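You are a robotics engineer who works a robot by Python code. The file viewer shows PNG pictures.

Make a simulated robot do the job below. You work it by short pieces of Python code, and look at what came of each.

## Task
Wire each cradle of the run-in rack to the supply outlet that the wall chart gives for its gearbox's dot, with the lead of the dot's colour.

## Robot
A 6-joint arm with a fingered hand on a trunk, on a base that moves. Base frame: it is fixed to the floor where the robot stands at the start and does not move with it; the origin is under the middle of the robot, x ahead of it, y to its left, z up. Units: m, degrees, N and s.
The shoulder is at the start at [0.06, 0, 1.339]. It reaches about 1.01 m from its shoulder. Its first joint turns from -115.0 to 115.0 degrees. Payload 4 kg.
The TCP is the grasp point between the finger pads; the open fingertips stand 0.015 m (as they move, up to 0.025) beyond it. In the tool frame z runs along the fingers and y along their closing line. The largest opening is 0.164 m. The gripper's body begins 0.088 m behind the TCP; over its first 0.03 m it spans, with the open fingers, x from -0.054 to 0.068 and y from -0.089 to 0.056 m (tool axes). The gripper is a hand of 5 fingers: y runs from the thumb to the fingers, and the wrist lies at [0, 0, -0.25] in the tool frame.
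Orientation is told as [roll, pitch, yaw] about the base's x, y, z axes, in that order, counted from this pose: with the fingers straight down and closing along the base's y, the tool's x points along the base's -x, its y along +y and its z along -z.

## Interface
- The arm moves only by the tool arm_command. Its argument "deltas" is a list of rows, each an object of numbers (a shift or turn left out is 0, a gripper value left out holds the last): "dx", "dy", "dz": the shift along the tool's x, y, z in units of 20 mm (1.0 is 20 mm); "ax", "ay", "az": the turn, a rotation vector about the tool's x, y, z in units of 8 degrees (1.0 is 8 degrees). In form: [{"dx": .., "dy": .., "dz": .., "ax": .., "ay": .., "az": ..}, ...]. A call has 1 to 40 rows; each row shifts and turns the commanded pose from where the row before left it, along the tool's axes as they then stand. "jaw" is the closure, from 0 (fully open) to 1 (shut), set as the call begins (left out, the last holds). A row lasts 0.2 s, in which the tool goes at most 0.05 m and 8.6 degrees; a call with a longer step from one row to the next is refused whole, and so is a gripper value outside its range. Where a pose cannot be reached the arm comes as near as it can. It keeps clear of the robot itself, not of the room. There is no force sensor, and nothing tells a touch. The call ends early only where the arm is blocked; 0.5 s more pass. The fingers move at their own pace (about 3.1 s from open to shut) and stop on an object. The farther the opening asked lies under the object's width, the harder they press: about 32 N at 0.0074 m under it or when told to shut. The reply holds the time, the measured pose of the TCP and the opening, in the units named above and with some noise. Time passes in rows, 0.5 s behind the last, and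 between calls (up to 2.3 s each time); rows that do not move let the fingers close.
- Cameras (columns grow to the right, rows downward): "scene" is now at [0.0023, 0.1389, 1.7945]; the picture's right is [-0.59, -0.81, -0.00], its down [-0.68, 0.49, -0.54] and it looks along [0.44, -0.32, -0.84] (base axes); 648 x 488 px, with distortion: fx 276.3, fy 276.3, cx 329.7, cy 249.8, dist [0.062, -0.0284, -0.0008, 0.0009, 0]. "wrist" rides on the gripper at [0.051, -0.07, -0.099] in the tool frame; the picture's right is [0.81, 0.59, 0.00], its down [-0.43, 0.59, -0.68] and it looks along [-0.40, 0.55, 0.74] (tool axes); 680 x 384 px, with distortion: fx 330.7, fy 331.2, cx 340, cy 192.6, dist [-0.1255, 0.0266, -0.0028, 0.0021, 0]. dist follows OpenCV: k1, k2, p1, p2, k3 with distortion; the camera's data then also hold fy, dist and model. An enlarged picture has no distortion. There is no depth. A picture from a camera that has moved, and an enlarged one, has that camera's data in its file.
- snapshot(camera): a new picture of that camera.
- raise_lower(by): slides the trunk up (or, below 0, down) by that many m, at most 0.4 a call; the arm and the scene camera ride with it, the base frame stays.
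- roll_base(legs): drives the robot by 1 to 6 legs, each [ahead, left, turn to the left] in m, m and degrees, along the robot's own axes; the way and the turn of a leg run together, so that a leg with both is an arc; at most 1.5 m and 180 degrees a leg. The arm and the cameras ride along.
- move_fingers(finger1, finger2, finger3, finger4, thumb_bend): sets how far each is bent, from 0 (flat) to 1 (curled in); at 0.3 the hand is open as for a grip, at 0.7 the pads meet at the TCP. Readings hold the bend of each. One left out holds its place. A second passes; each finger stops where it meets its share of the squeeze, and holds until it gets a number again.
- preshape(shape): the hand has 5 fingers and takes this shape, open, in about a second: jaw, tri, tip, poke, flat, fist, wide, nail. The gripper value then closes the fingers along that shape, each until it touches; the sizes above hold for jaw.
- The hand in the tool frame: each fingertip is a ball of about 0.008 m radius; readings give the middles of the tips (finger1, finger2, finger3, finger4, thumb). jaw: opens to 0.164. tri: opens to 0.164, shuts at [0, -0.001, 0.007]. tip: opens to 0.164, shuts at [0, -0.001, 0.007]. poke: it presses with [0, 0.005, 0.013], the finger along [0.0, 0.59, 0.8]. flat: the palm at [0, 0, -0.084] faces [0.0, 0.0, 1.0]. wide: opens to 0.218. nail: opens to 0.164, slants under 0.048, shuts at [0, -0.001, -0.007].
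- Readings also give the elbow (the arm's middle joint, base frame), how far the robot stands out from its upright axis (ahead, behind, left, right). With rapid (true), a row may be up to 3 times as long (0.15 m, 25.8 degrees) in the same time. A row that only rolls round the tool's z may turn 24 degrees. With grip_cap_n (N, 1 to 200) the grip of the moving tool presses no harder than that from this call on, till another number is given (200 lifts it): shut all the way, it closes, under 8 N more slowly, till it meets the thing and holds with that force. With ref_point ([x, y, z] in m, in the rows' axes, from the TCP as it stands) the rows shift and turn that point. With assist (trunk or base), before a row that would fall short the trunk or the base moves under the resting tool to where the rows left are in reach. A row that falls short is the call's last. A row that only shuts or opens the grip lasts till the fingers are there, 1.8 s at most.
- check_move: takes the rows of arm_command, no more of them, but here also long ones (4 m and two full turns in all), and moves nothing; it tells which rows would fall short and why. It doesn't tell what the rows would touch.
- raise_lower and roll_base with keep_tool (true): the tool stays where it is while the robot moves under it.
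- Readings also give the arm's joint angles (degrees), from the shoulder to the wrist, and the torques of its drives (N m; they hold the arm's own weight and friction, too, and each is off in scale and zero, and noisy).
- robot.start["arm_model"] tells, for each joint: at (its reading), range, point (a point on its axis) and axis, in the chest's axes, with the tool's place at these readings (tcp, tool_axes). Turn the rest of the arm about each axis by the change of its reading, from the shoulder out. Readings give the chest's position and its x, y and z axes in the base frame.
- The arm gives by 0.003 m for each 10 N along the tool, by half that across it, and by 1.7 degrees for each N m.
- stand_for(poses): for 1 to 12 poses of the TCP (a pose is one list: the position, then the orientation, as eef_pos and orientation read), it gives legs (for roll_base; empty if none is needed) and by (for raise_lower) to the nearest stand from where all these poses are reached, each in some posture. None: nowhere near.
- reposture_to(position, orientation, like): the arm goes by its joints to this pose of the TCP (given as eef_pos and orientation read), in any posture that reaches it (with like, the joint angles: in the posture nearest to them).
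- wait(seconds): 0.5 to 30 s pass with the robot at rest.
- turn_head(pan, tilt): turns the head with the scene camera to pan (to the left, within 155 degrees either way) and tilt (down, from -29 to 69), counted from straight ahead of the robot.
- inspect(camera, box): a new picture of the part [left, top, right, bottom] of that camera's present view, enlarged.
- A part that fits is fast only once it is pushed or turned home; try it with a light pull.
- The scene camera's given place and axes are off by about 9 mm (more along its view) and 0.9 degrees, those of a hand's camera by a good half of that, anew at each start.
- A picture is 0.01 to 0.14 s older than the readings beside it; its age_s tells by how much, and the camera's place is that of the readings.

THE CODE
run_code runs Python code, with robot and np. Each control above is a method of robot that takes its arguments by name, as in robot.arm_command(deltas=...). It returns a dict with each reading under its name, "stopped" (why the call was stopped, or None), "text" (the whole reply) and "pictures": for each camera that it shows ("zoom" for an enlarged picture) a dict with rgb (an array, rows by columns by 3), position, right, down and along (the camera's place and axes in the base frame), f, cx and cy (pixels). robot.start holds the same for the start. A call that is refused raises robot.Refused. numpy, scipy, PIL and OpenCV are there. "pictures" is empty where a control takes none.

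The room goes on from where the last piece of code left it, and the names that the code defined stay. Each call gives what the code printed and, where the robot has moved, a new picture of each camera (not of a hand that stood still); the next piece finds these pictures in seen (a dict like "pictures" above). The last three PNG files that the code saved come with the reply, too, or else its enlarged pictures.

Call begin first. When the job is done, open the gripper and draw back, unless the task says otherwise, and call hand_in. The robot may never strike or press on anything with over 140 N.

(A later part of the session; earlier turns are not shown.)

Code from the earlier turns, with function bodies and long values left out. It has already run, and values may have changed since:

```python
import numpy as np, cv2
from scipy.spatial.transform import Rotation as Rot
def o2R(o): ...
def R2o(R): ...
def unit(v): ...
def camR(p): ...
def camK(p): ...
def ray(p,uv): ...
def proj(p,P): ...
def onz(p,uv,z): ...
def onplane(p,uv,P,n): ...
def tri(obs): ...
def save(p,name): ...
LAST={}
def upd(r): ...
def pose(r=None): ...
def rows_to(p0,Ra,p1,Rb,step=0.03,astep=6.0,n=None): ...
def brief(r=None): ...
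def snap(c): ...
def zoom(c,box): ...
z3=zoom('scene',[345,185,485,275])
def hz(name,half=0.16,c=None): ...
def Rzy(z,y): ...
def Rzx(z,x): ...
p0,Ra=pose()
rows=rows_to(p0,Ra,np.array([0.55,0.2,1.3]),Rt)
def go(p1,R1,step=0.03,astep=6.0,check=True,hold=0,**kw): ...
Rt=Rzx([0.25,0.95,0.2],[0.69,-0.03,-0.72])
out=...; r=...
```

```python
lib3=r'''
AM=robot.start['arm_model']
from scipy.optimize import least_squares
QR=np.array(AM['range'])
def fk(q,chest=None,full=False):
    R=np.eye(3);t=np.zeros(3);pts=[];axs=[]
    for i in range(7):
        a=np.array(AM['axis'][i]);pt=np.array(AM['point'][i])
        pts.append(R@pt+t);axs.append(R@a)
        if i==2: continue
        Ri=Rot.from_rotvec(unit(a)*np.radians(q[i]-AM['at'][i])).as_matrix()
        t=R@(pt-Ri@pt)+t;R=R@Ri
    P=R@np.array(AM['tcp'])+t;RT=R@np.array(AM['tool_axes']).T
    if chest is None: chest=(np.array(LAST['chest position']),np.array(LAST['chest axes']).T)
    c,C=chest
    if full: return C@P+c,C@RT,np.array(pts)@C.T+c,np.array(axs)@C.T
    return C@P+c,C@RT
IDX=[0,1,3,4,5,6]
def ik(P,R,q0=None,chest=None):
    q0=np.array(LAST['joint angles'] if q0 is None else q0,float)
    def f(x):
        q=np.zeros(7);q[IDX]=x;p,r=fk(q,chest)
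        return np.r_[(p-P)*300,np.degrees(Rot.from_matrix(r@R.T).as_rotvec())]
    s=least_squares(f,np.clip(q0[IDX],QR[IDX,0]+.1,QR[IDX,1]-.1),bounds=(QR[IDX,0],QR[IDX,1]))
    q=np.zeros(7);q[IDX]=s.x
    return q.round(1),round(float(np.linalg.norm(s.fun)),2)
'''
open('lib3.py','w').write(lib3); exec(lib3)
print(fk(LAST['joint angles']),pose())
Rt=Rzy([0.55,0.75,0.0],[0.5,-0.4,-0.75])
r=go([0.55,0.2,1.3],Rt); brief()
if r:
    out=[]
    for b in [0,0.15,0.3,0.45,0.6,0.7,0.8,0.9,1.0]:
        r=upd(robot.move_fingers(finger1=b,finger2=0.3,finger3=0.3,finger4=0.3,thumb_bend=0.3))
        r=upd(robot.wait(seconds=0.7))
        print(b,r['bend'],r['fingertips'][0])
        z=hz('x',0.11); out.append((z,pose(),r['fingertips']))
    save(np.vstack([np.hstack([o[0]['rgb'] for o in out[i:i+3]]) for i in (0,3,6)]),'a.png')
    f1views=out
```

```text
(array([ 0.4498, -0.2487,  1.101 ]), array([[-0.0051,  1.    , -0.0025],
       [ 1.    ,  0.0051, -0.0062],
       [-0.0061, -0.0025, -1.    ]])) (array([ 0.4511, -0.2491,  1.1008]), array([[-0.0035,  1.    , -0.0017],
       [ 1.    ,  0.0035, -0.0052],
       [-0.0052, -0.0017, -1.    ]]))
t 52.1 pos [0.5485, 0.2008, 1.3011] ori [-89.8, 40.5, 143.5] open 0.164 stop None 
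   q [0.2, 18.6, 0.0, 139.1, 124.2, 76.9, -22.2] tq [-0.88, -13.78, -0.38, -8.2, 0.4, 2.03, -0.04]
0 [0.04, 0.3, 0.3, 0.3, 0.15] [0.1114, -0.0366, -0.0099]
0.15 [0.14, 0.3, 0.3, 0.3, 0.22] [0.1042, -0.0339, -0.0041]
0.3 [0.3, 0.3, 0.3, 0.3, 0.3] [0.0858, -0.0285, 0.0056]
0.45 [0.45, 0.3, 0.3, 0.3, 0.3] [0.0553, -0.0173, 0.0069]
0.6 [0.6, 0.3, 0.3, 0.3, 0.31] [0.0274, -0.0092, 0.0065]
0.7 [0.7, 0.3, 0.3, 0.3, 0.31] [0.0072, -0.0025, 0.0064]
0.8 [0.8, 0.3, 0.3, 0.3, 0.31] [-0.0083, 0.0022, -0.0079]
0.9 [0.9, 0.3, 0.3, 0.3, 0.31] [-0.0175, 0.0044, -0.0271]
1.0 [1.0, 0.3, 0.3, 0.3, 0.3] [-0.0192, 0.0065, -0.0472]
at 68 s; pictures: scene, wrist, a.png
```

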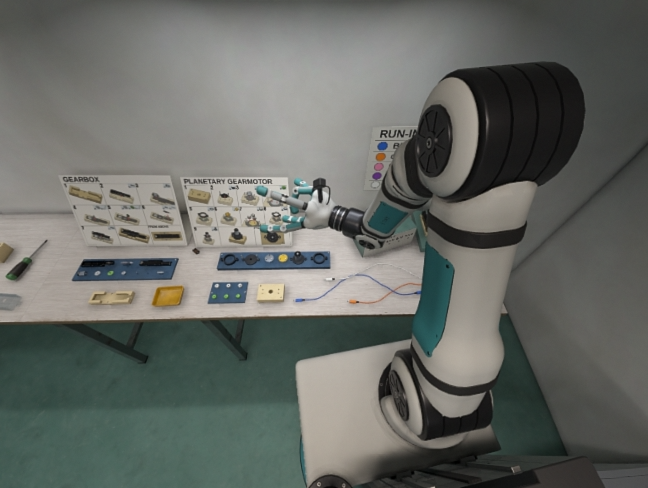

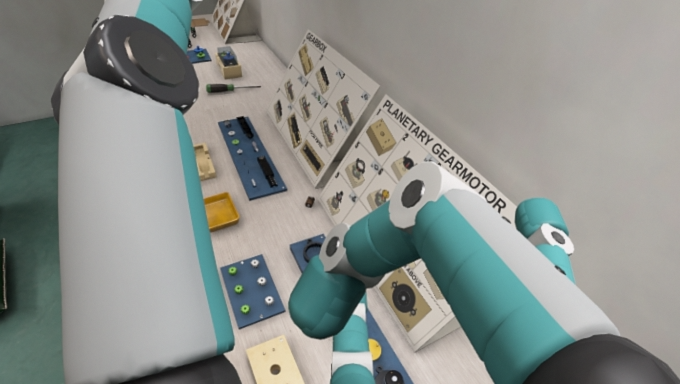

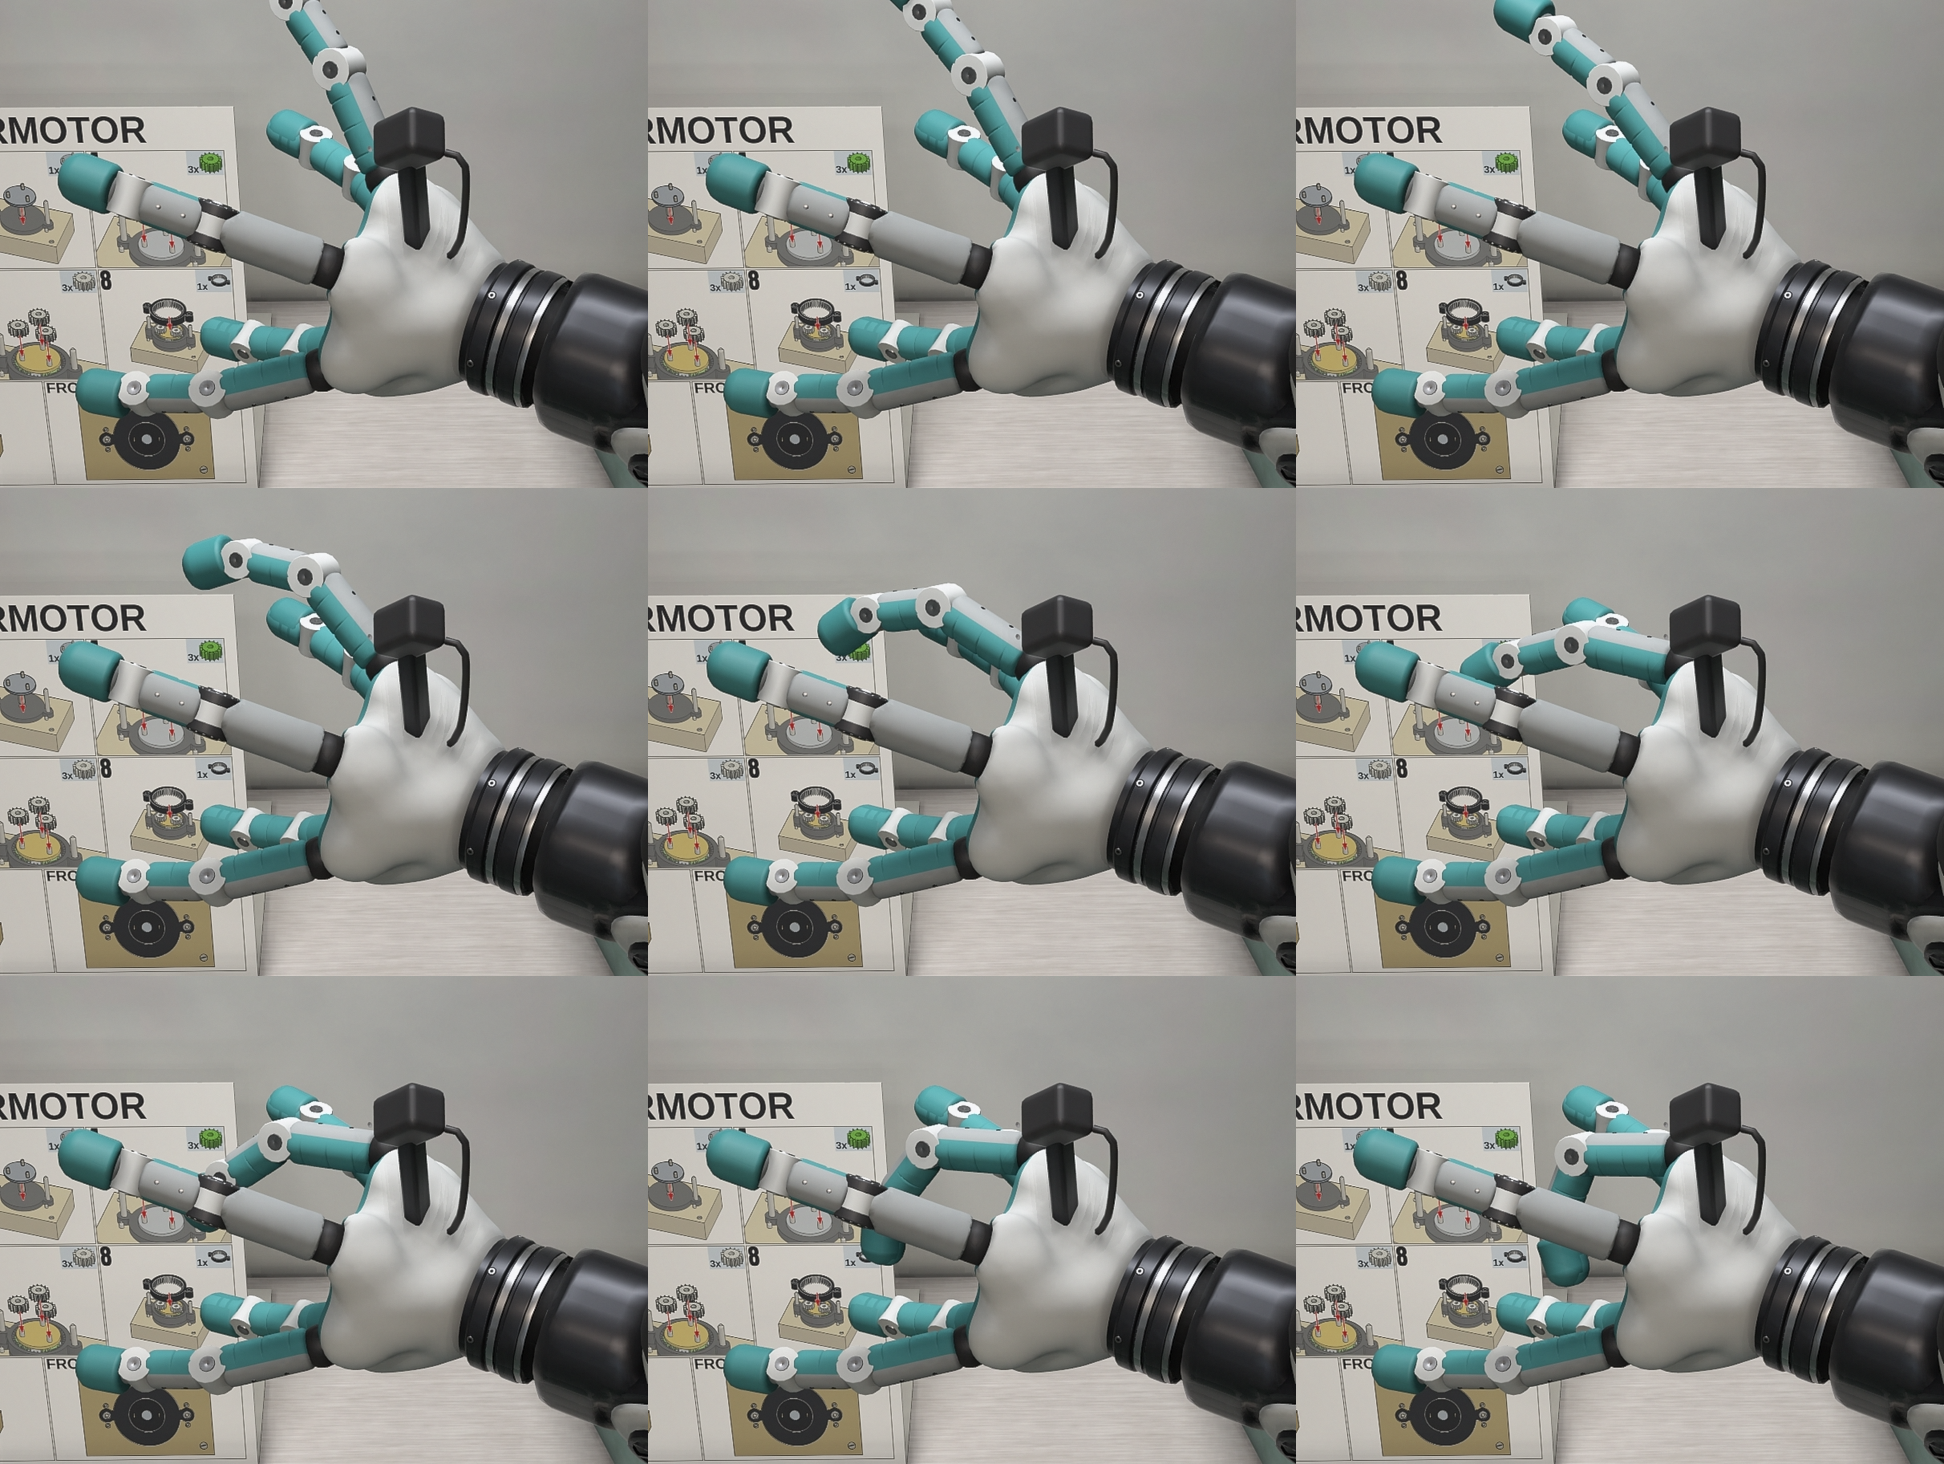

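```python
pix={0:[(330,69),(286,3),None],2:[(308,85),(249,37),(218,12)],3:[(305,89),(236,72),(203,75)],4:[(284,119),(217,126),(187,148)],5:[(275,157),(211,173),(183,190)],6:[(274,166),(218,203),None],7:[(275,173),None,(234,270)],8:[(275,181),None,(270,290)]}
az=np.radians(-18); er=np.array([np.cos(az),np.sin(az),0]); et=np.array([-np.sin(az),np.cos(az),0])
for i,pp in pix.items():
    z,(p,R),tips=f1views[i]
    s=[]
    for k,uv in enumerate(pp):
        if uv is None: s.append(None); continue
        X=onplane(z,uv,p+R@(-et*(0.009 if k<2 else 0)),R@et); x=R.T@(X-p)
        s.append((round(x@er,4),round(x[2],4)))
    print(i,s,'tip',round(np.array(tips[0])@er,4),tips[0][2])
z,(p,R),tips=f1views[8]
X=onplane(z,(385,180),p,R@et); x=R.T@(X-p); print('base',x@er,x[2])
print(proj(z,p+R@np.array([0.051,-0.07,-0.099])), z['f']/np.linalg.norm(p-z['position'])/1000)
```

```text
0 [(np.float64(0.0756), np.float64(-0.0517)), (np.float64(0.0957), np.float64(-0.0262)), None] tip 0.1173 -0.0099
2 [(np.float64(0.0662), np.float64(-0.0431)), (np.float64(0.0775), np.float64(-0.0118)), (np.float64(0.0815), np.float64(0.0098))] tip 0.0904 0.0056
3 [(np.float64(0.0642), np.float64(-0.0421)), (np.float64(0.0616), np.float64(-0.0085)), (np.float64(0.0534), np.float64(0.0122))] tip 0.0579 0.0069
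4 [(np.float64(0.0491), np.float64(-0.035)), (np.float64(0.0364), np.float64(-0.0037)), (np.float64(0.0197), np.float64(0.0144))] tip 0.0289 0.0065
5 [(np.float64(0.032), np.float64(-0.0341)), (np.float64(0.0154), np.float64(-0.0046)), (np.float64(0.0005), np.float64(0.013))] tip 0.0076 0.0064
6 [(np.float64(0.0281), np.float64(-0.0344)), (np.float64(0.0035), np.float64(-0.0105)), None] tip -0.0086 -0.0079
7 [(np.float64(0.0253), np.float64(-0.0355)), None, (np.float64(-0.0271), np.float64(-0.0195))] tip -0.018 -0.0271
8 [(np.float64(0.0219), np.float64(-0.0362)), None, (np.float64(-0.0299), np.float64(-0.0392))] tip -0.0203 -0.0472
base 0.03605839758653642 -0.08286825365125922
[384.0925 126.8961] 2.1348821671726212
at 68 s; pictures: none, as the robot has not moved
```

```python
def mf(w=0,**k):
    m=dict(f1='finger1',f2='finger2',f3='finger3',f4='finger4',th='thumb_bend')
    r=upd(robot.move_fingers(**{m[a]:float(b) for a,b in k.items()}))
    if w: r=upd(robot.wait(seconds=w))
    print(k,'->',r['bend'],r['fingertips'],r['opening']); return r
mf(1.5,f1=1.0,f2=1.0,f3=0.3,f4=0.3,th=0.3)
a=hz('x',0.11)
mf(2,f4=1.0)
b=hz('x',0.11)
mf(1.5,f3=0.65,th=0.65)
c=hz('x',0.11)
save(np.hstack([a['rgb'],b['rgb'],c['rgb']]),'a.png')
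print(LAST['text'])
```

```text
{'f1': 1.0, 'f2': 1.0, 'f3': 0.3, 'f4': 0.3, 'th': 0.3} -> [1.0, 0.88, 0.3, 0.3, 0.31] [[-0.0207, 0.0052, -0.0502], [-0.0102, -0.0136, -0.0233], [-0.0533, 0.0734, 0.0066], [-0.0862, -0.0284, 0.0073], [-0.0003, -0.0931, 0.0065]] 0.1008
{'f4': 1.0} -> [1.0, 0.93, 0.3, 0.81, 0.31] [[-0.0227, 0.0071, -0.0559], [-0.0104, -0.0144, -0.0341], [-0.0533, 0.0734, 0.0066], [0.0078, 0.0018, -0.0127], [-0.0003, -0.0931, 0.0065]] 0.1052
{'f3': 0.65, 'th': 0.65} -> [1.0, 0.93, 0.65, 0.81, 0.66] [[-0.0219, 0.006, -0.057], [-0.0113, -0.0136, -0.0335], [-0.0107, 0.0148, 0.0067], [0.0076, 0.0019, -0.0121], [0.0004, -0.016, 0.0049]] 0.0548
time_s: 77.1
eef_pos: [0.5496, 0.1988, 1.3019]
orientation: [-89.8, 40.5, 143.6]
opening: 0.0548
shape: fingers
bend: [1.0, 0.93, 0.65, 0.81, 0.66]
fingertips: [[-0.0219, 0.006, -0.057], [-0.0113, -0.0136, -0.0335], [-0.0107, 0.0148, 0.0067], [0.0076, 0.0019, -0.0121], [0.0004, -0.016, 0.0049]]
joint angles: [0.4, 18.6, 0.0, 139.0, 124.0, 77.0, -22.1]
joint torques: [-1.63, -13.89, -0.29, -8.31, 0.45, 1.82, 0.0]
elbow: [0.2091, 0.0014, 1.6624]
trunk travel left (down, up): [-0.867, 0.123]
robot x, y, heading: [0.0013, -0.0029, 0.2]
stands out: [0.568, 0.308, 0.308, 0.308]
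chest position: [0.0024, 0.0012, 1.3391]
chest axes: [[1.0, 0.0, -0.0011], [0.0, 1.0, -0.001], [0.0011, 0.001, 1.0]]
head pan, tilt: [-10.0, 55.0]
at 77 s; pictures: scene, wrist, a.png
```

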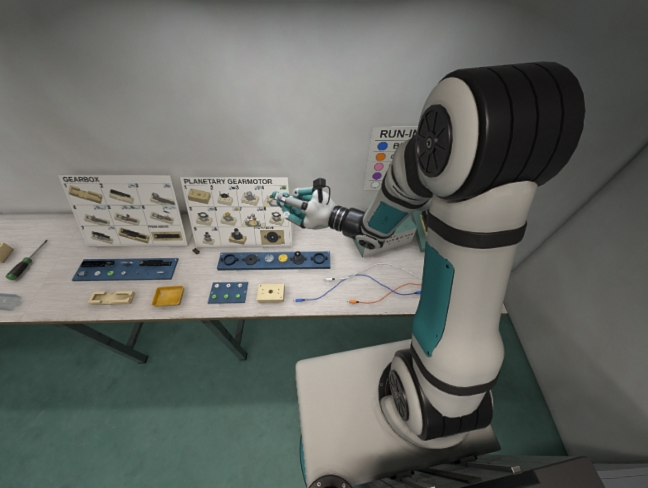

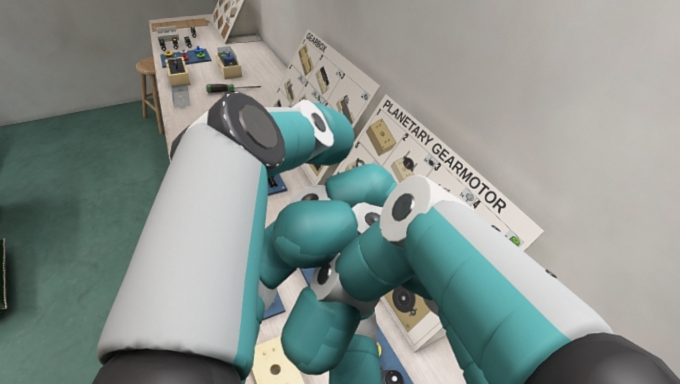

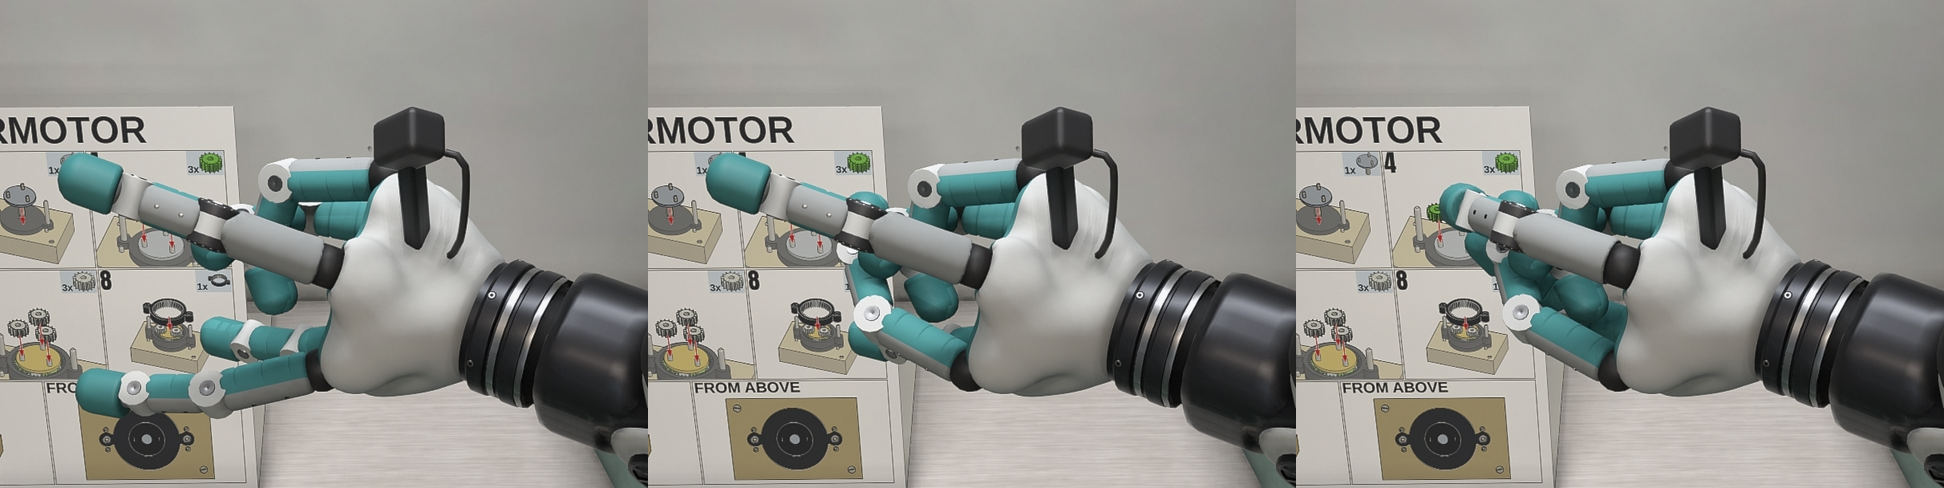

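```python
mf(0,f3=0.3,th=0.3,f4=0.3)
mf(0,f2=0.3)
mf(0.5,f1=0.3)
P=[]
for i in range(8):
    r=robot.snapshot(camera='wrist'); P.append(r['pictures']['wrist']['position'])
print(r.keys()); print(np.array(P))
P=[]
for i in range(8):
    r=upd(robot.wait(seconds=0.5)); P.append(r['eef_pos']+r['orientation']+r['chest position']+list(fk(r['joint angles'],(np.zeros(3),np.eye(3)))[0]))
print(np.array(P)); print(np.array(P).std(0))
r=go([0.5,0.0,1.1],o2R([0,0,-100])); brief()
```

```text
{'f3': 0.3, 'th': 0.3, 'f4': 0.3} -> [1.0, 0.93, 0.38, 0.53, 0.32] [[-0.0219, 0.006, -0.057], [-0.0113, -0.0136, -0.0335], [-0.0427, 0.0591, 0.0107], [-0.0385, -0.0119, 0.0127], [-0.0004, -0.0899, 0.0071]] 0.1034
{'f2': 0.3} -> [1.0, 0.63, 0.3, 0.3, 0.31] [[-0.0195, 0.0055, -0.0467], [0.0144, 0.019, 0.0052], [-0.0534, 0.0731, 0.0069], [-0.0849, -0.0283, 0.0072], [0.0008, -0.093, 0.0067]] 0.0996
{'f1': 0.3} -> [0.55, 0.3, 0.3, 0.3, 0.3] [[0.0361, -0.0126, 0.0087], [0.0528, 0.0731, 0.0069], [-0.0534, 0.0731, 0.0069], [-0.0849, -0.0283, 0.0072], [-0.0004, -0.0908, 0.0074]] 0.0722
dict_keys(['stopped', 'text', 'taken', 'pictures'])
[[0.4861 0.1236 1.3866]
 [0.4861 0.1236 1.3866]
 [0.4861 0.1236 1.3866]
 [0.4861 0.1236 1.3866]
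 [0.4861 0.1236 1.3866]
 [0.4861 0.1236 1.3866]
 [0.4861 0.1236 1.3866]
 [0.4861 0.1236 1.3866]]
[[  0.5496   0.1988   1.3019 -89.8     40.5    143.6      0.0024   0.0012   1.3391   0.5482   0.1997  -0.0367]
 [  0.5496   0.1988   1.3019 -89.8     40.5    143.6      0.0024   0.0012   1.3391   0.5482   0.1997  -0.0367]
 [  0.5496   0.1988   1.3019 -89.8     40.5    143.6      0.0024   0.0012   1.3391   0.5482   0.1997  -0.0367]
 [  0.5496   0.1988   1.3019 -89.8     40.5    143.6      0.0024   0.0012   1.3391   0.5482   0.1997  -0.0367]
 [  0.5496   0.1988   1.3019 -89.8     40.5    143.6      0.0024   0.0012   1.3391   0.5482   0.1997  -0.0367]
 [  0.5496   0.1988   1.3019 -89.8     40.5    143.6      0.0024   0.0012   1.3391   0.5482   0.1997  -0.0367]
 [  0.5496   0.1988   1.3019 -89.8     40.5    143.6      0.0024   0.0012   1.3391   0.5482   0.1997  -0.0367]
 [  0.5496   0.1988   1.3019 -89.8     40.5    143.6      0.0024   0.0012   1.3391   0.5482   0.1997  -0.0367]]
[0. 0. 0. 0. 0. 0. 0. 0. 0. 0. 0. 0.]
t 89.6 pos [0.5012, 0.0035, 1.0978] ori [0.1, 0.1, -100.0] open 0.0906 stop None 
   q [-0.1, 21.8, 0.0, 121.8, 0.4, 36.0, 9.8] tq [-1.21, -16.68, -0.56, -9.41, -0.11, -0.08, -0.02]
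at 90 s; pictures: scene, wrist
```

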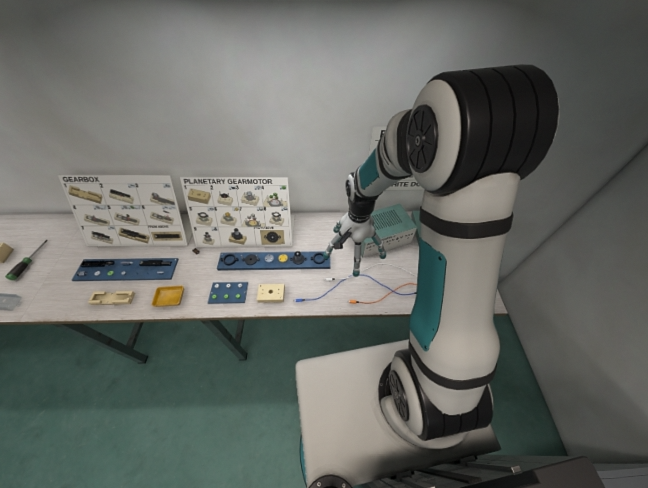

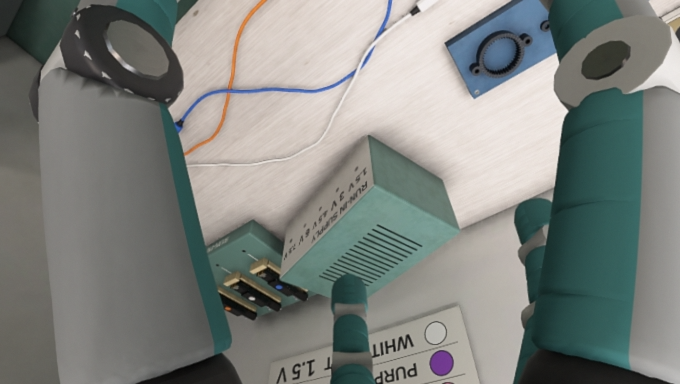

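```python
r=go([0.5,0.0,1.25],o2R([0,0,-100])); brief()
r=upd(robot.roll_base(legs=[[-0.075,-0.30,0]])); print(r['text'])
r=upd(robot.raise_lower(by=-0.2)); print(r['text'])
r=upd(robot.turn_head(pan=-10,tilt=52))
```

```text
t 91.4 pos [0.4991, -0.0008, 1.2499] ori [0.2, 0.1, -100.1] open 0.0906 stop None 
   q [0.6, 6.1, 0.0, 116.5, 0.3, 57.0, 9.4] tq [-0.67, -12.96, -0.47, -12.59, -0.02, 0.11, 0.01]
time_s: 93.8
eef_pos: [0.4254, -0.3027, 1.2496]
orientation: [0.1, 0.1, -100.1]
opening: 0.0906
shape: fingers
bend: [0.3, 0.3, 0.3, 0.3, 0.31]
fingertips: [[0.0855, -0.0283, 0.0074], [0.0528, 0.0731, 0.0069], [-0.0534, 0.0731, 0.0069], [-0.0849, -0.0283, 0.0072], [0.0, -0.0904, 0.0067]]
joint angles: [0.6, 6.1, 0.0, 116.5, 0.3, 57.1, 9.4]
joint torques: [-1.19, -13.09, -0.59, -13.08, -0.17, 0.17, 0.02]
elbow: [0.0592, -0.3029, 1.6873]
trunk travel left (down, up): [-0.867, 0.123]
robot x, y, heading: [-0.0771, -0.3011, 0.1]
stands out: [0.593, 0.333, 0.308, 0.308]
chest position: [-0.0742, -0.2988, 1.3383]
chest axes: [[1.0, 0.0001, -0.0013], [-0.0001, 1.0, -0.0017], [0.0013, 0.0017, 1.0]]
head pan, tilt: [-10.0, 55.0]
time_s: 96.8
eef_pos: [0.4234, -0.3034, 1.051]
orientation: [0.1, 0.1, -100.1]
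opening: 0.0906
shape: fingers
bend: [0.3, 0.3, 0.3, 0.3, 0.31]
fingertips: [[0.0855, -0.0283, 0.0074], [0.0528, 0.0731, 0.0069], [-0.0534, 0.0731, 0.0069], [-0.0849, -0.0283, 0.0072], [0.0, -0.0904, 0.0067]]
joint angles: [0.5, 6.1, 0.0, 116.6, 0.3, 57.0, 9.5]
joint torques: [-1.11, -12.58, -0.07, -12.62, 0.01, -0.14, 0.0]
elbow: [0.0588, -0.3007, 1.4882]
trunk travel left (down, up): [-0.667, 0.323]
robot x, y, heading: [-0.0771, -0.3013, 0.1]
stands out: [0.593, 0.333, 0.308, 0.308]
chest position: [-0.0755, -0.3013, 1.14]
chest axes: [[1.0, 0.0001, -0.001], [-0.0001, 1.0, -0.0008], [0.001, 0.0008, 1.0]]
head pan, tilt: [-10.0, 55.0]
at 98 s; pictures: scene, wrist
```

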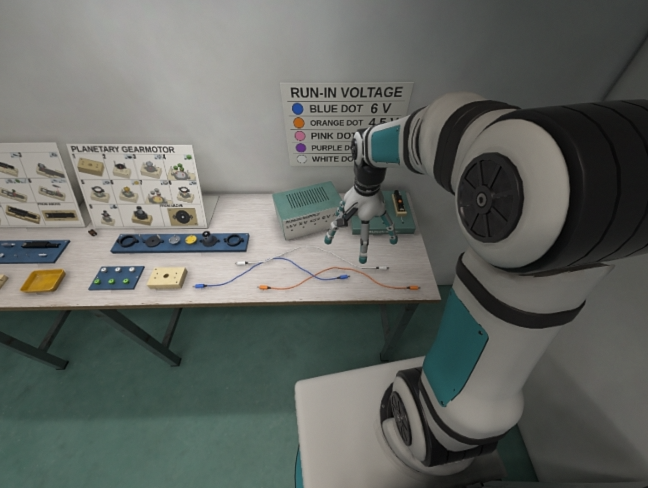

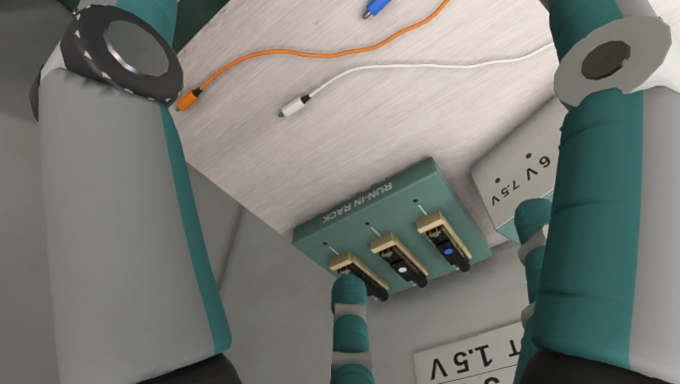

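```python
W=seen['wrist']
F={}
for nm,a,b in [('rL',(402,302),(415,202)),('rM',(482,301),(367,224)),('rR',(563,301),(325,243)),('s75',(293,282),(498,180)),('s6',(249,295),(529,156)),('dB',(386,207),(449,251)),('dW',(464,206),(402,270))]:
    X,e=tri([(z3,a),(W,b)]); F[nm]=X; print(nm,X,e)
for nm,a in [('s45',(206,309)),('s3',(162,322)),('s15',(116,337))]:
    F[nm]=onz(z3,a,F['s6'][2]); print(nm,F[nm])
F['dO']=onz(z3,(542,206),F['dW'][2])
lib4=r'''
CMD=list(pose()); LOG=[]
def go(p1=None,R1=None,step=0.03,astep=6.0,check=True,hold=1,quiet=False,**kw):
    p1=CMD[0].copy() if p1 is None else np.array(p1,float); R1=CMD[1].copy() if R1 is None else R1
    rows=rows_to(CMD[0],CMD[1],p1,R1,step,astep)+[{}]*hold
    if check:
        t=robot.check_move(deltas=rows[:40])['text']
        if not t.startswith('every row'):
            raise RuntimeError('CHECK: '+t)
    while rows:
        r=upd(robot.arm_command(deltas=rows[:40],**kw)); rows=rows[40:]
        if r['stopped']:
            print('STOPPED',r['text']); CMD[:]=pose(); raise RuntimeError('stopped')
    CMD[:]=[p1,R1]
    p,R=pose(); e=(p-p1)*1000; a=np.degrees(Rot.from_matrix(R@R1.T).as_rotvec())
    LOG.append((p1,R1,dict(LAST)))
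    if not quiet: print('t',r['time_s'],'err mm',e.round(1),'deg',a.round(2),'q',r['joint angles'],'chest',r['chest position'])
    return r
'''
open('lib4.py','w').write(lib4); exec(lib4)
CMD[0]=np.array([0.4244,-0.303,1.0503]); CMD[1]=o2R([0.1,0.1,-100.1])
for d in [(0.02,0,0),(0,0.02,0),(0,0,0.02),(-0.02,0,0),(0,-0.02,0),(0,0,-0.02),(0.002,0,0),(0.002,0,0),(0.002,0,0),(0.002,0,0)]:
    go(CMD[0]+d)
```

```text
rL [ 0.6547 -0.3934  0.8242] [0.0055 0.0055]
rM [ 0.6275 -0.4555  0.8427] [0.0057 0.0057]
rR [ 0.5941 -0.5041  0.8706] [0.004 0.004]
s75 [ 0.6821 -0.2906  0.8436] [0.0048 0.0048]
s6 [ 0.6759 -0.246   0.8428] [0.005 0.005]
dB [ 0.739  -0.4014  0.8598] [0.006 0.006]
dW [ 0.7193 -0.4704  0.8672] [0.007 0.007]
s45 [ 0.6624 -0.1988  0.8428]
s3 [ 0.6554 -0.1555  0.8428]
s15 [ 0.6466 -0.1105  0.8428]
t 98.5 err mm [ 0.4 -1.1 -1.7] deg [0.02 0.1  0.  ] q [0.5, 9.1, 0.0, 113.1, 0.3, 57.6, 9.5] chest [-0.0751, -0.3013, 1.14]
t 99.0 err mm [ 0.  -0.5 -0.2] deg [-0.1   0.02  0.  ] q [-2.1, 9.1, 0.0, 113.0, 0.1, 57.6, 12.1] chest [-0.0754, -0.3008, 1.14]
t 99.9 err mm [-0.3 -1.9  0. ] deg [0. 0. 0.] q [-1.9, 7.8, 0.0, 111.4, 0.3, 60.4, 11.9] chest [-0.0754, -0.3012, 1.14]
t 100.6 err mm [ 0.5 -0.6 -0.5] deg [-0.02 -0.1  -0.  ] q [-2.1, 4.8, 0.0, 115.1, 0.2, 59.7, 12.1] chest [-0.0754, -0.3012, 1.14]
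t 101.3 err mm [ 0.2 -1.2 -0.1] deg [ 0.1  -0.02  0.  ] q [0.6, 4.8, 0.0, 115.1, 0.3, 59.8, 9.4] chest [-0.0756, -0.3012, 1.14]
t 102.6 err mm [ 1.  -1.5 -1.8] deg [0. 0. 0.] q [0.7, 6.5, 0.0, 116.4, 0.3, 56.8, 9.2] chest [-0.0755, -0.3013, 1.14]
t 103.2 err mm [ 0.7 -2.1 -0.2] deg [0. 0. 0.] q [0.7, 6.7, 0.0, 116.1, 0.3, 56.9, 9.3] chest [-0.0755, -0.3013, 1.14]
t 103.7 err mm [-0.3 -1.3 -1.3] deg [0. 0. 0.] q [0.5, 6.8, 0.0, 115.9, 0.3, 57.0, 9.4] chest [-0.0754, -0.3013, 1.14]
t 104.6 err mm [ 1.  -1.3 -1.3] deg [0. 0. 0.] q [0.6, 7.2, 0.0, 115.5, 0.3, 57.0, 9.4] chest [-0.0754, -0.3013, 1.14]
t 105.2 err mm [ 0.7 -1.5 -1.5] deg [0. 0. 0.] q [0.6, 7.5, 0.0, 115.0, 0.3, 57.2, 9.3] chest [-0.0755, -0.3013, 1.14]
at 105 s; pictures: scene, wrist
```

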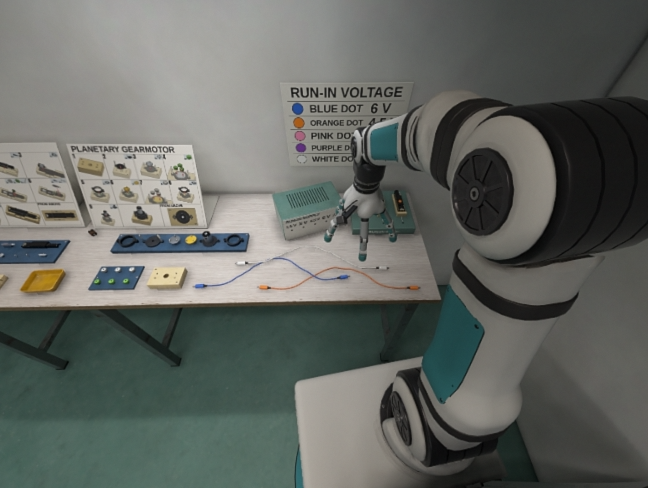

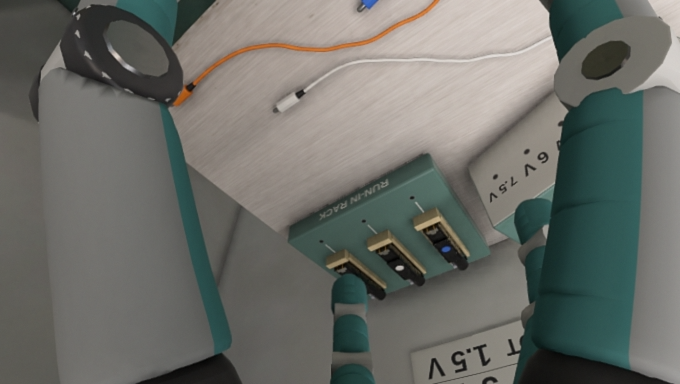

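```python
CMD[0]=CMD[0]+np.array([0.0004,-0.0013,-0.0008])
lib5=r'''
AZ=dict(f1=-18,f2=54,f3=126,f4=198,th=-90); FN=['f1','f2','f3','f4','th']
BT=np.array([0,0.3,0.45,0.6,0.7,0.8,0.9,1.0])
PIP=np.array([(.084,-.059),(.074,-.050),(.072,-.049),(.057,-.042),(.040,-.041),(.036,-.041),(.033,-.0425),(.030,-.043)])
DIP=np.array([(.104,-.033),(.0855,-.019),(.070,-.0155),(.044,-.011),(.023,-.012),(.0115,-.0175),(.004,-.027),(-.001,-.036)])
TIP=np.array([(.117,-.010),(.090,.007),(.058,.007),(.028,.007),(.008,.007),(-.0086,-.008),(-.018,-.027),(-.020,-.047)])
def hand_spheres(bend):
    S=[];N=[]
    for n,b in zip(FN,bend):
        a=np.radians(AZ[n]);er=np.array([np.cos(a),np.sin(a),0])
        pts=[(.044,-.09)]+[(np.interp(b,BT,T[:,0]),np.interp(b,BT,T[:,1])) for T in (PIP,DIP,TIP)]
        pts=[er*r+np.array([0,0,z]) for r,z in pts]; rad=[.011,.0105,.009,.008]
        for i in range(3):
            for s in np.linspace(0,1,5):
                S.append(np.r_[pts[i]*(1-s)+pts[i+1]*s,rad[i]*(1-s)+rad[i+1]*s]);N.append(f'{n}.{i+s:.2f}')
    for a in np.radians(np.arange(0,360,30)):
        S.append([.036*np.cos(a),.036*np.sin(a),-.105,.02]);N.append('palm')
    for z in (-.14,-.17,-.2,-.25): S.append([0,0,z,.042]);N.append('wrist')
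    S.append([.055,-.076,-.107,.021]);N.append('cam')
    return np.array(S),N
CAMP=np.array([0.051,-0.07,-0.099]); CAMR=camR(dict(right=[0.81,0.59,0],down=[-0.43,0.59,-0.68],along=[-0.40,0.55,0.74]))
def look_pose(target,R,dist,uv=(360,130)):
    d=unit([(uv[0]-340)/331,(uv[1]-192)/331,1]); return np.array(target)-R@(CAMP+CAMR@d*dist)
def lean(yaw,tilt,tdir):
    a=np.radians(tdir); ax=np.array([np.sin(a),-np.cos(a),0])
    return Rot.from_rotvec(ax*np.radians(tilt)).as_matrix()@o2R([0,0,yaw])
'''
open('lib5.py','w').write(lib5); exec(lib5)
rk=np.array([0.645,-0.46,0.82]); sp=np.array([0.665,-0.19,0.835]); mid=(rk+sp)/2
cands=[]
for tgt,yaw,tilt,tdir,dist in [(rk,-90,0,0,.28),(rk,-45,0,0,.28),(rk,-10,10,0,.28),(rk,-170,20,0,.28),(rk,-120,10,180,.26),(mid,-50,10,0,.36),(sp,-120,25,0,.28),(sp,-90,20,0,.28),(sp,-50,10,0,.27),(sp,-10,25,0,.28),(sp,-170,45,0,.30)]:
    R=lean(yaw,tilt,tdir); p=look_pose(tgt,R,dist)
    S,N=hand_spheres([.3]*5); Wp=S[:,:3]@R.T+p
    print(yaw,tilt,p,'minz',(Wp[:,2]-S[:,3]).min().round(3),'maxx',Wp[:,0].max().round(3),ik(p,R), 'along',(R@CAMR)[:,2])
    cands.append((p,R))
```

```text
-90 0 [ 0.5849 -0.4369  0.9576] minz 0.943 maxx 0.658 (array([ 12.8,  39.1,   0. ,  83. ,   0.1,  57.9, -12.9]), 0.0) along [ 0.5491 -0.3996 -0.734 ]
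-45 0 [ 0.5862 -0.4861  0.9576] minz 0.943 maxx 0.675 (array([ 17.2,  41.3,   0. ,  79.3,   0.1,  59.4, -62.2]), 0.0) along [ 0.6708  0.1057 -0.734 ]
-10 10 [ 0.5884 -0.5152  0.9497] minz 0.919 maxx 0.668 (array([  21. ,   37.7,    0. ,   87.2,    5.1,   45.8, -104.3]), 0.0) along [ 0.6089  0.4713 -0.638 ]
-170 20 [ 0.6095 -0.3968  0.9535] minz 0.908 maxx 0.687 (array([10.2, 31.1,  0. , 99.4,  7.2, 29.9, 64.3]), 0.0) along [-0.0292 -0.6101 -0.7918]
-120 10 [ 0.6314 -0.4192  0.945 ] minz 0.915 maxx 0.718 (array([ 9.8, 55.2,  0. , 57.2, -1.6, 77.4, 20.7]), 0.0) along [ 0.144  -0.6206 -0.7708]
-50 10 [ 0.5179 -0.3536  1.0117] minz 0.984 maxx 0.608 (array([  6.2,  17.5,   0. , 108.6,   1.7,  43.9, -47.4]), 0.0) along [ 0.7947  0.0468 -0.6052]
-120 25 [ 0.5702 -0.1399  0.9426] minz 0.895 maxx 0.654 (array([-18.4,  27.6,   0. , 108.6, -21.5,  21.2,  67. ]), 0.0) along [ 0.5601 -0.6206 -0.5487]
-90 20 [ 0.5615 -0.1669  0.9438] minz 0.898 maxx 0.632 (array([-15.2,  27. ,   0. , 107.8, -11.5,  26.2,  24.7]), 0.0) along [ 0.767  -0.3996 -0.502 ]
-50 10 [ 0.5878 -0.2099  0.9525] minz 0.924 maxx 0.677 (array([ -9.1,  32.7,   0. ,  95. ,  -2.2,  42.4, -29.3]), 0.0) along [ 0.7947  0.0468 -0.6052]
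-10 25 [ 0.5767 -0.2452  0.9457] minz 0.894 maxx 0.652 (array([ -6.4,  25.3,   0. , 111.8,  -8.5,  18.1, -66. ]), 0.0) along [ 0.7533  0.4713 -0.4586]
-170 45 [ 0.567  -0.1167  0.9555] minz 0.88 maxx 0.628 (array([-24.3,  24.9,   0. , 120.5,  65.7, -18.6,  33.2]), 0.0) along [ 0.3082 -0.6101 -0.7299]
at 105 s; pictures: none, as the robot has not moved
```

```python
F['rL']=np.array([0.655,-0.393,0.822]);F['rM']=np.array([0.643,-0.462,0.822]);F['rR']=np.array([0.631,-0.531,0.822])
for k,xy in dict(s75=(0.680,-0.285),s6=(0.673,-0.241),s45=(0.666,-0.197),s3=(0.659,-0.153),s15=(0.652,-0.109)).items(): F[k]=np.array([*xy,0.838])
def wzoom(uv,mag=6):
    w=680/mag/2;h=384/mag/2
    u=np.clip(uv[0],w,680-w);v=np.clip(uv[1],h,384-h)
    return zoom('wrist',[u-w,v-h,u+w,v+h])
def szoom(uv,mag=6):
    w=648/mag/2;h=488/mag/2
    u=np.clip(uv[0],w,648-w);v=np.clip(uv[1],h,488-h)
    return zoom('scene',[u-w,v-h,u+w,v+h])
SV=[]
for tgt,yaw,tilt,tdir,dist in [(rk,-90,0,0,.28),(rk,-45,0,0,.28),(rk,-10,10,0,.28),(rk,-170,20,0,.28),(rk,-120,5,180,.28),(mid,-50,10,0,.36),(sp,-120,25,0,.31),(sp,-90,20,0,.31),(sp,-50,10,0,.30),(sp,-10,25,0,.31),(sp,-150,40,0,.32)]:
    R=lean(yaw,tilt,tdir); p=look_pose(tgt,R,dist)
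    go(p,R,hold=4)
    w=snap('wrist'); zs={}
    for k in ['rL','rM','rR','s75','s6','s45','s3','s15']:
        uv=proj(w,F[k])
        if (F[k]-w['position'])@w['along']>0.1 and 170<uv[0]<560 and 5<uv[1]<330: zs[k]=wzoom(uv)
    SV.append(dict(p=p,R=R,r=dict(LAST),w=w,z=zs))
ims=[s['w']['rgb'] for s in SV]+[np.zeros_like(SV[0]['w']['rgb'])]
save(np.vstack([np.hstack(ims[i:i+3]) for i in (0,3,6,9)]),'a.png')
```

```text
t 107.6 err mm [0.4 0.9 0.9] deg [ 0.1 -0.1 -0.1] q [12.7, 38.7, 0.0, 83.3, 0.3, 57.8, -12.8] chest [-0.0728, -0.3018, 1.1412]
t 110.1 err mm [ 0.4 -0.5 -0.3] deg [ 0.28 -0.42 -0.1 ] q [17.3, 40.7, 0.0, 79.9, 0.6, 59.0, -62.5] chest [-0.0729, -0.302, 1.1412]
t 113.0 err mm [ 1.3  1.2 -1.1] deg [ 0.13 -0.08 -0.32] q [20.8, 37.3, 0.0, 87.7, 5.2, 45.6, -103.8] chest [-0.073, -0.3021, 1.1412]
t 119.3 err mm [1.2 0.5 0.5] deg [ 0.37 -0.36 -0.12] q [10.1, 30.7, 0.0, 100.0, 7.7, 29.5, 64.0] chest [-0.0731, -0.3016, 1.1412]
t 122.2 err mm [0.4 0.9 0.8] deg [-0.02 -0.03 -0.19] q [9.3, 46.4, 0.0, 69.9, -0.8, 68.6, 21.1] chest [-0.0726, -0.3016, 1.1412]
t 125.5 err mm [ 2.   1.3 -0.4] deg [ 0.12 -0.29  0.07] q [6.1, 17.3, 0.0, 108.9, 1.9, 43.6, -47.2] chest [-0.075, -0.3019, 1.1398]
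t 129.5 err mm [ 2.3 -0.3  2.3] deg [ 0.13 -0.19 -0.  ] q [-20.6, 23.7, 0.0, 110.9, -22.0, 23.1, 69.3] chest [-0.0742, -0.3012, 1.14]
t 131.6 err mm [1.1 1.  1.2] deg [ 0.1 -0.3 -0. ] q [-16.9, 22.5, 0.0, 111.3, -12.6, 27.1, 27.3] chest [-0.0742, -0.3013, 1.14]
t 133.9 err mm [0.6 0.5 1. ] deg [ 0.12 -0.29 -0.13] q [-9.4, 27.7, 0.0, 99.2, -2.5, 42.9, -28.8] chest [-0.0739, -0.3015, 1.14]
t 136.4 err mm [1.3 1.1 1.1] deg [ 0.22 -0.15 -0.28] q [-5.3, 20.4, 0.0, 115.8, -6.7, 18.7, -68.5] chest [-0.0742, -0.3017, 1.14]
t 142.1 err mm [0.6 1.5 1.7] deg [-0.06 -0.39  0.01] q [-26.1, 22.5, 0.0, 120.2, -90.1, 16.7, 170.6] chest [-0.0743, -0.301, 1.14]
at 142 s; pictures: scene, wrist
```

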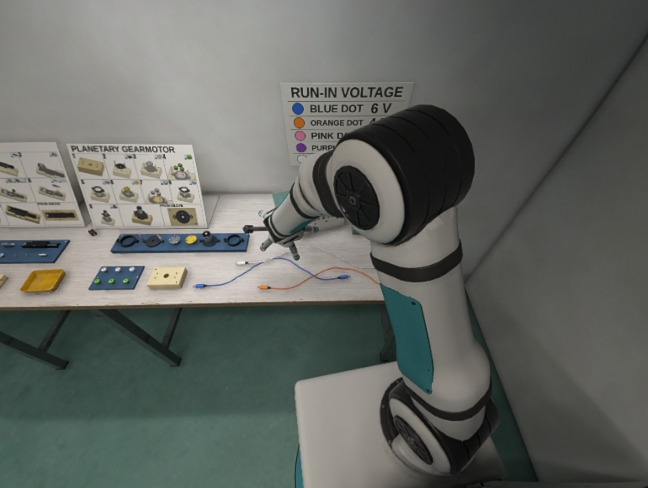

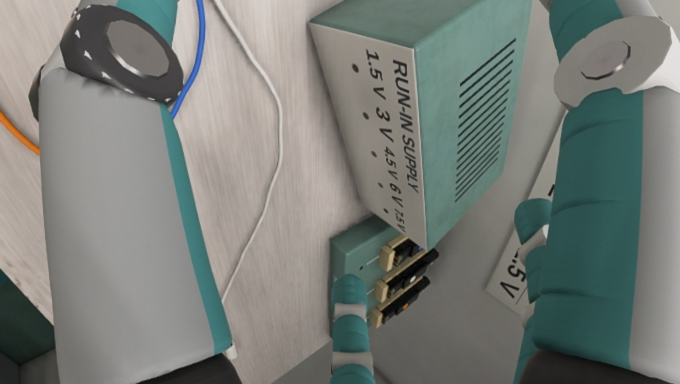

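```python
tiles=[]
for i,s in enumerate(SV):
    for k,z in s['z'].items():
        uv=proj(z,F[k]); im=z['rgb'].copy()
        cv2.putText(im,f'{i} {k}',(10,40),0,1.4,(255,0,0),3); cv2.drawMarker(im,tuple(int(a) for a in uv),(255,255,0),0,20,2)
        tiles.append(cv2.resize(im,(272,154),interpolation=cv2.INTER_AREA))
print(len(tiles), z['rgb'].shape, z['f'])
while len(tiles)%7: tiles.append(np.zeros_like(tiles[0]))
save(np.vstack([np.hstack(tiles[i:i+7]) for i in range(0,len(tiles),7)]),'b.png')
save(np.vstack([np.hstack(ims[i:i+3]) for i in (0,3,6,9)]),'c.png')
save(np.hstack([SV[0]['z']['rM']['rgb'],SV[8]['z']['s45']['rgb']]),'d.png')
```

```text
60 (385, 680, 3) 1845.3
at 142 s; pictures: b.png, d.png
```

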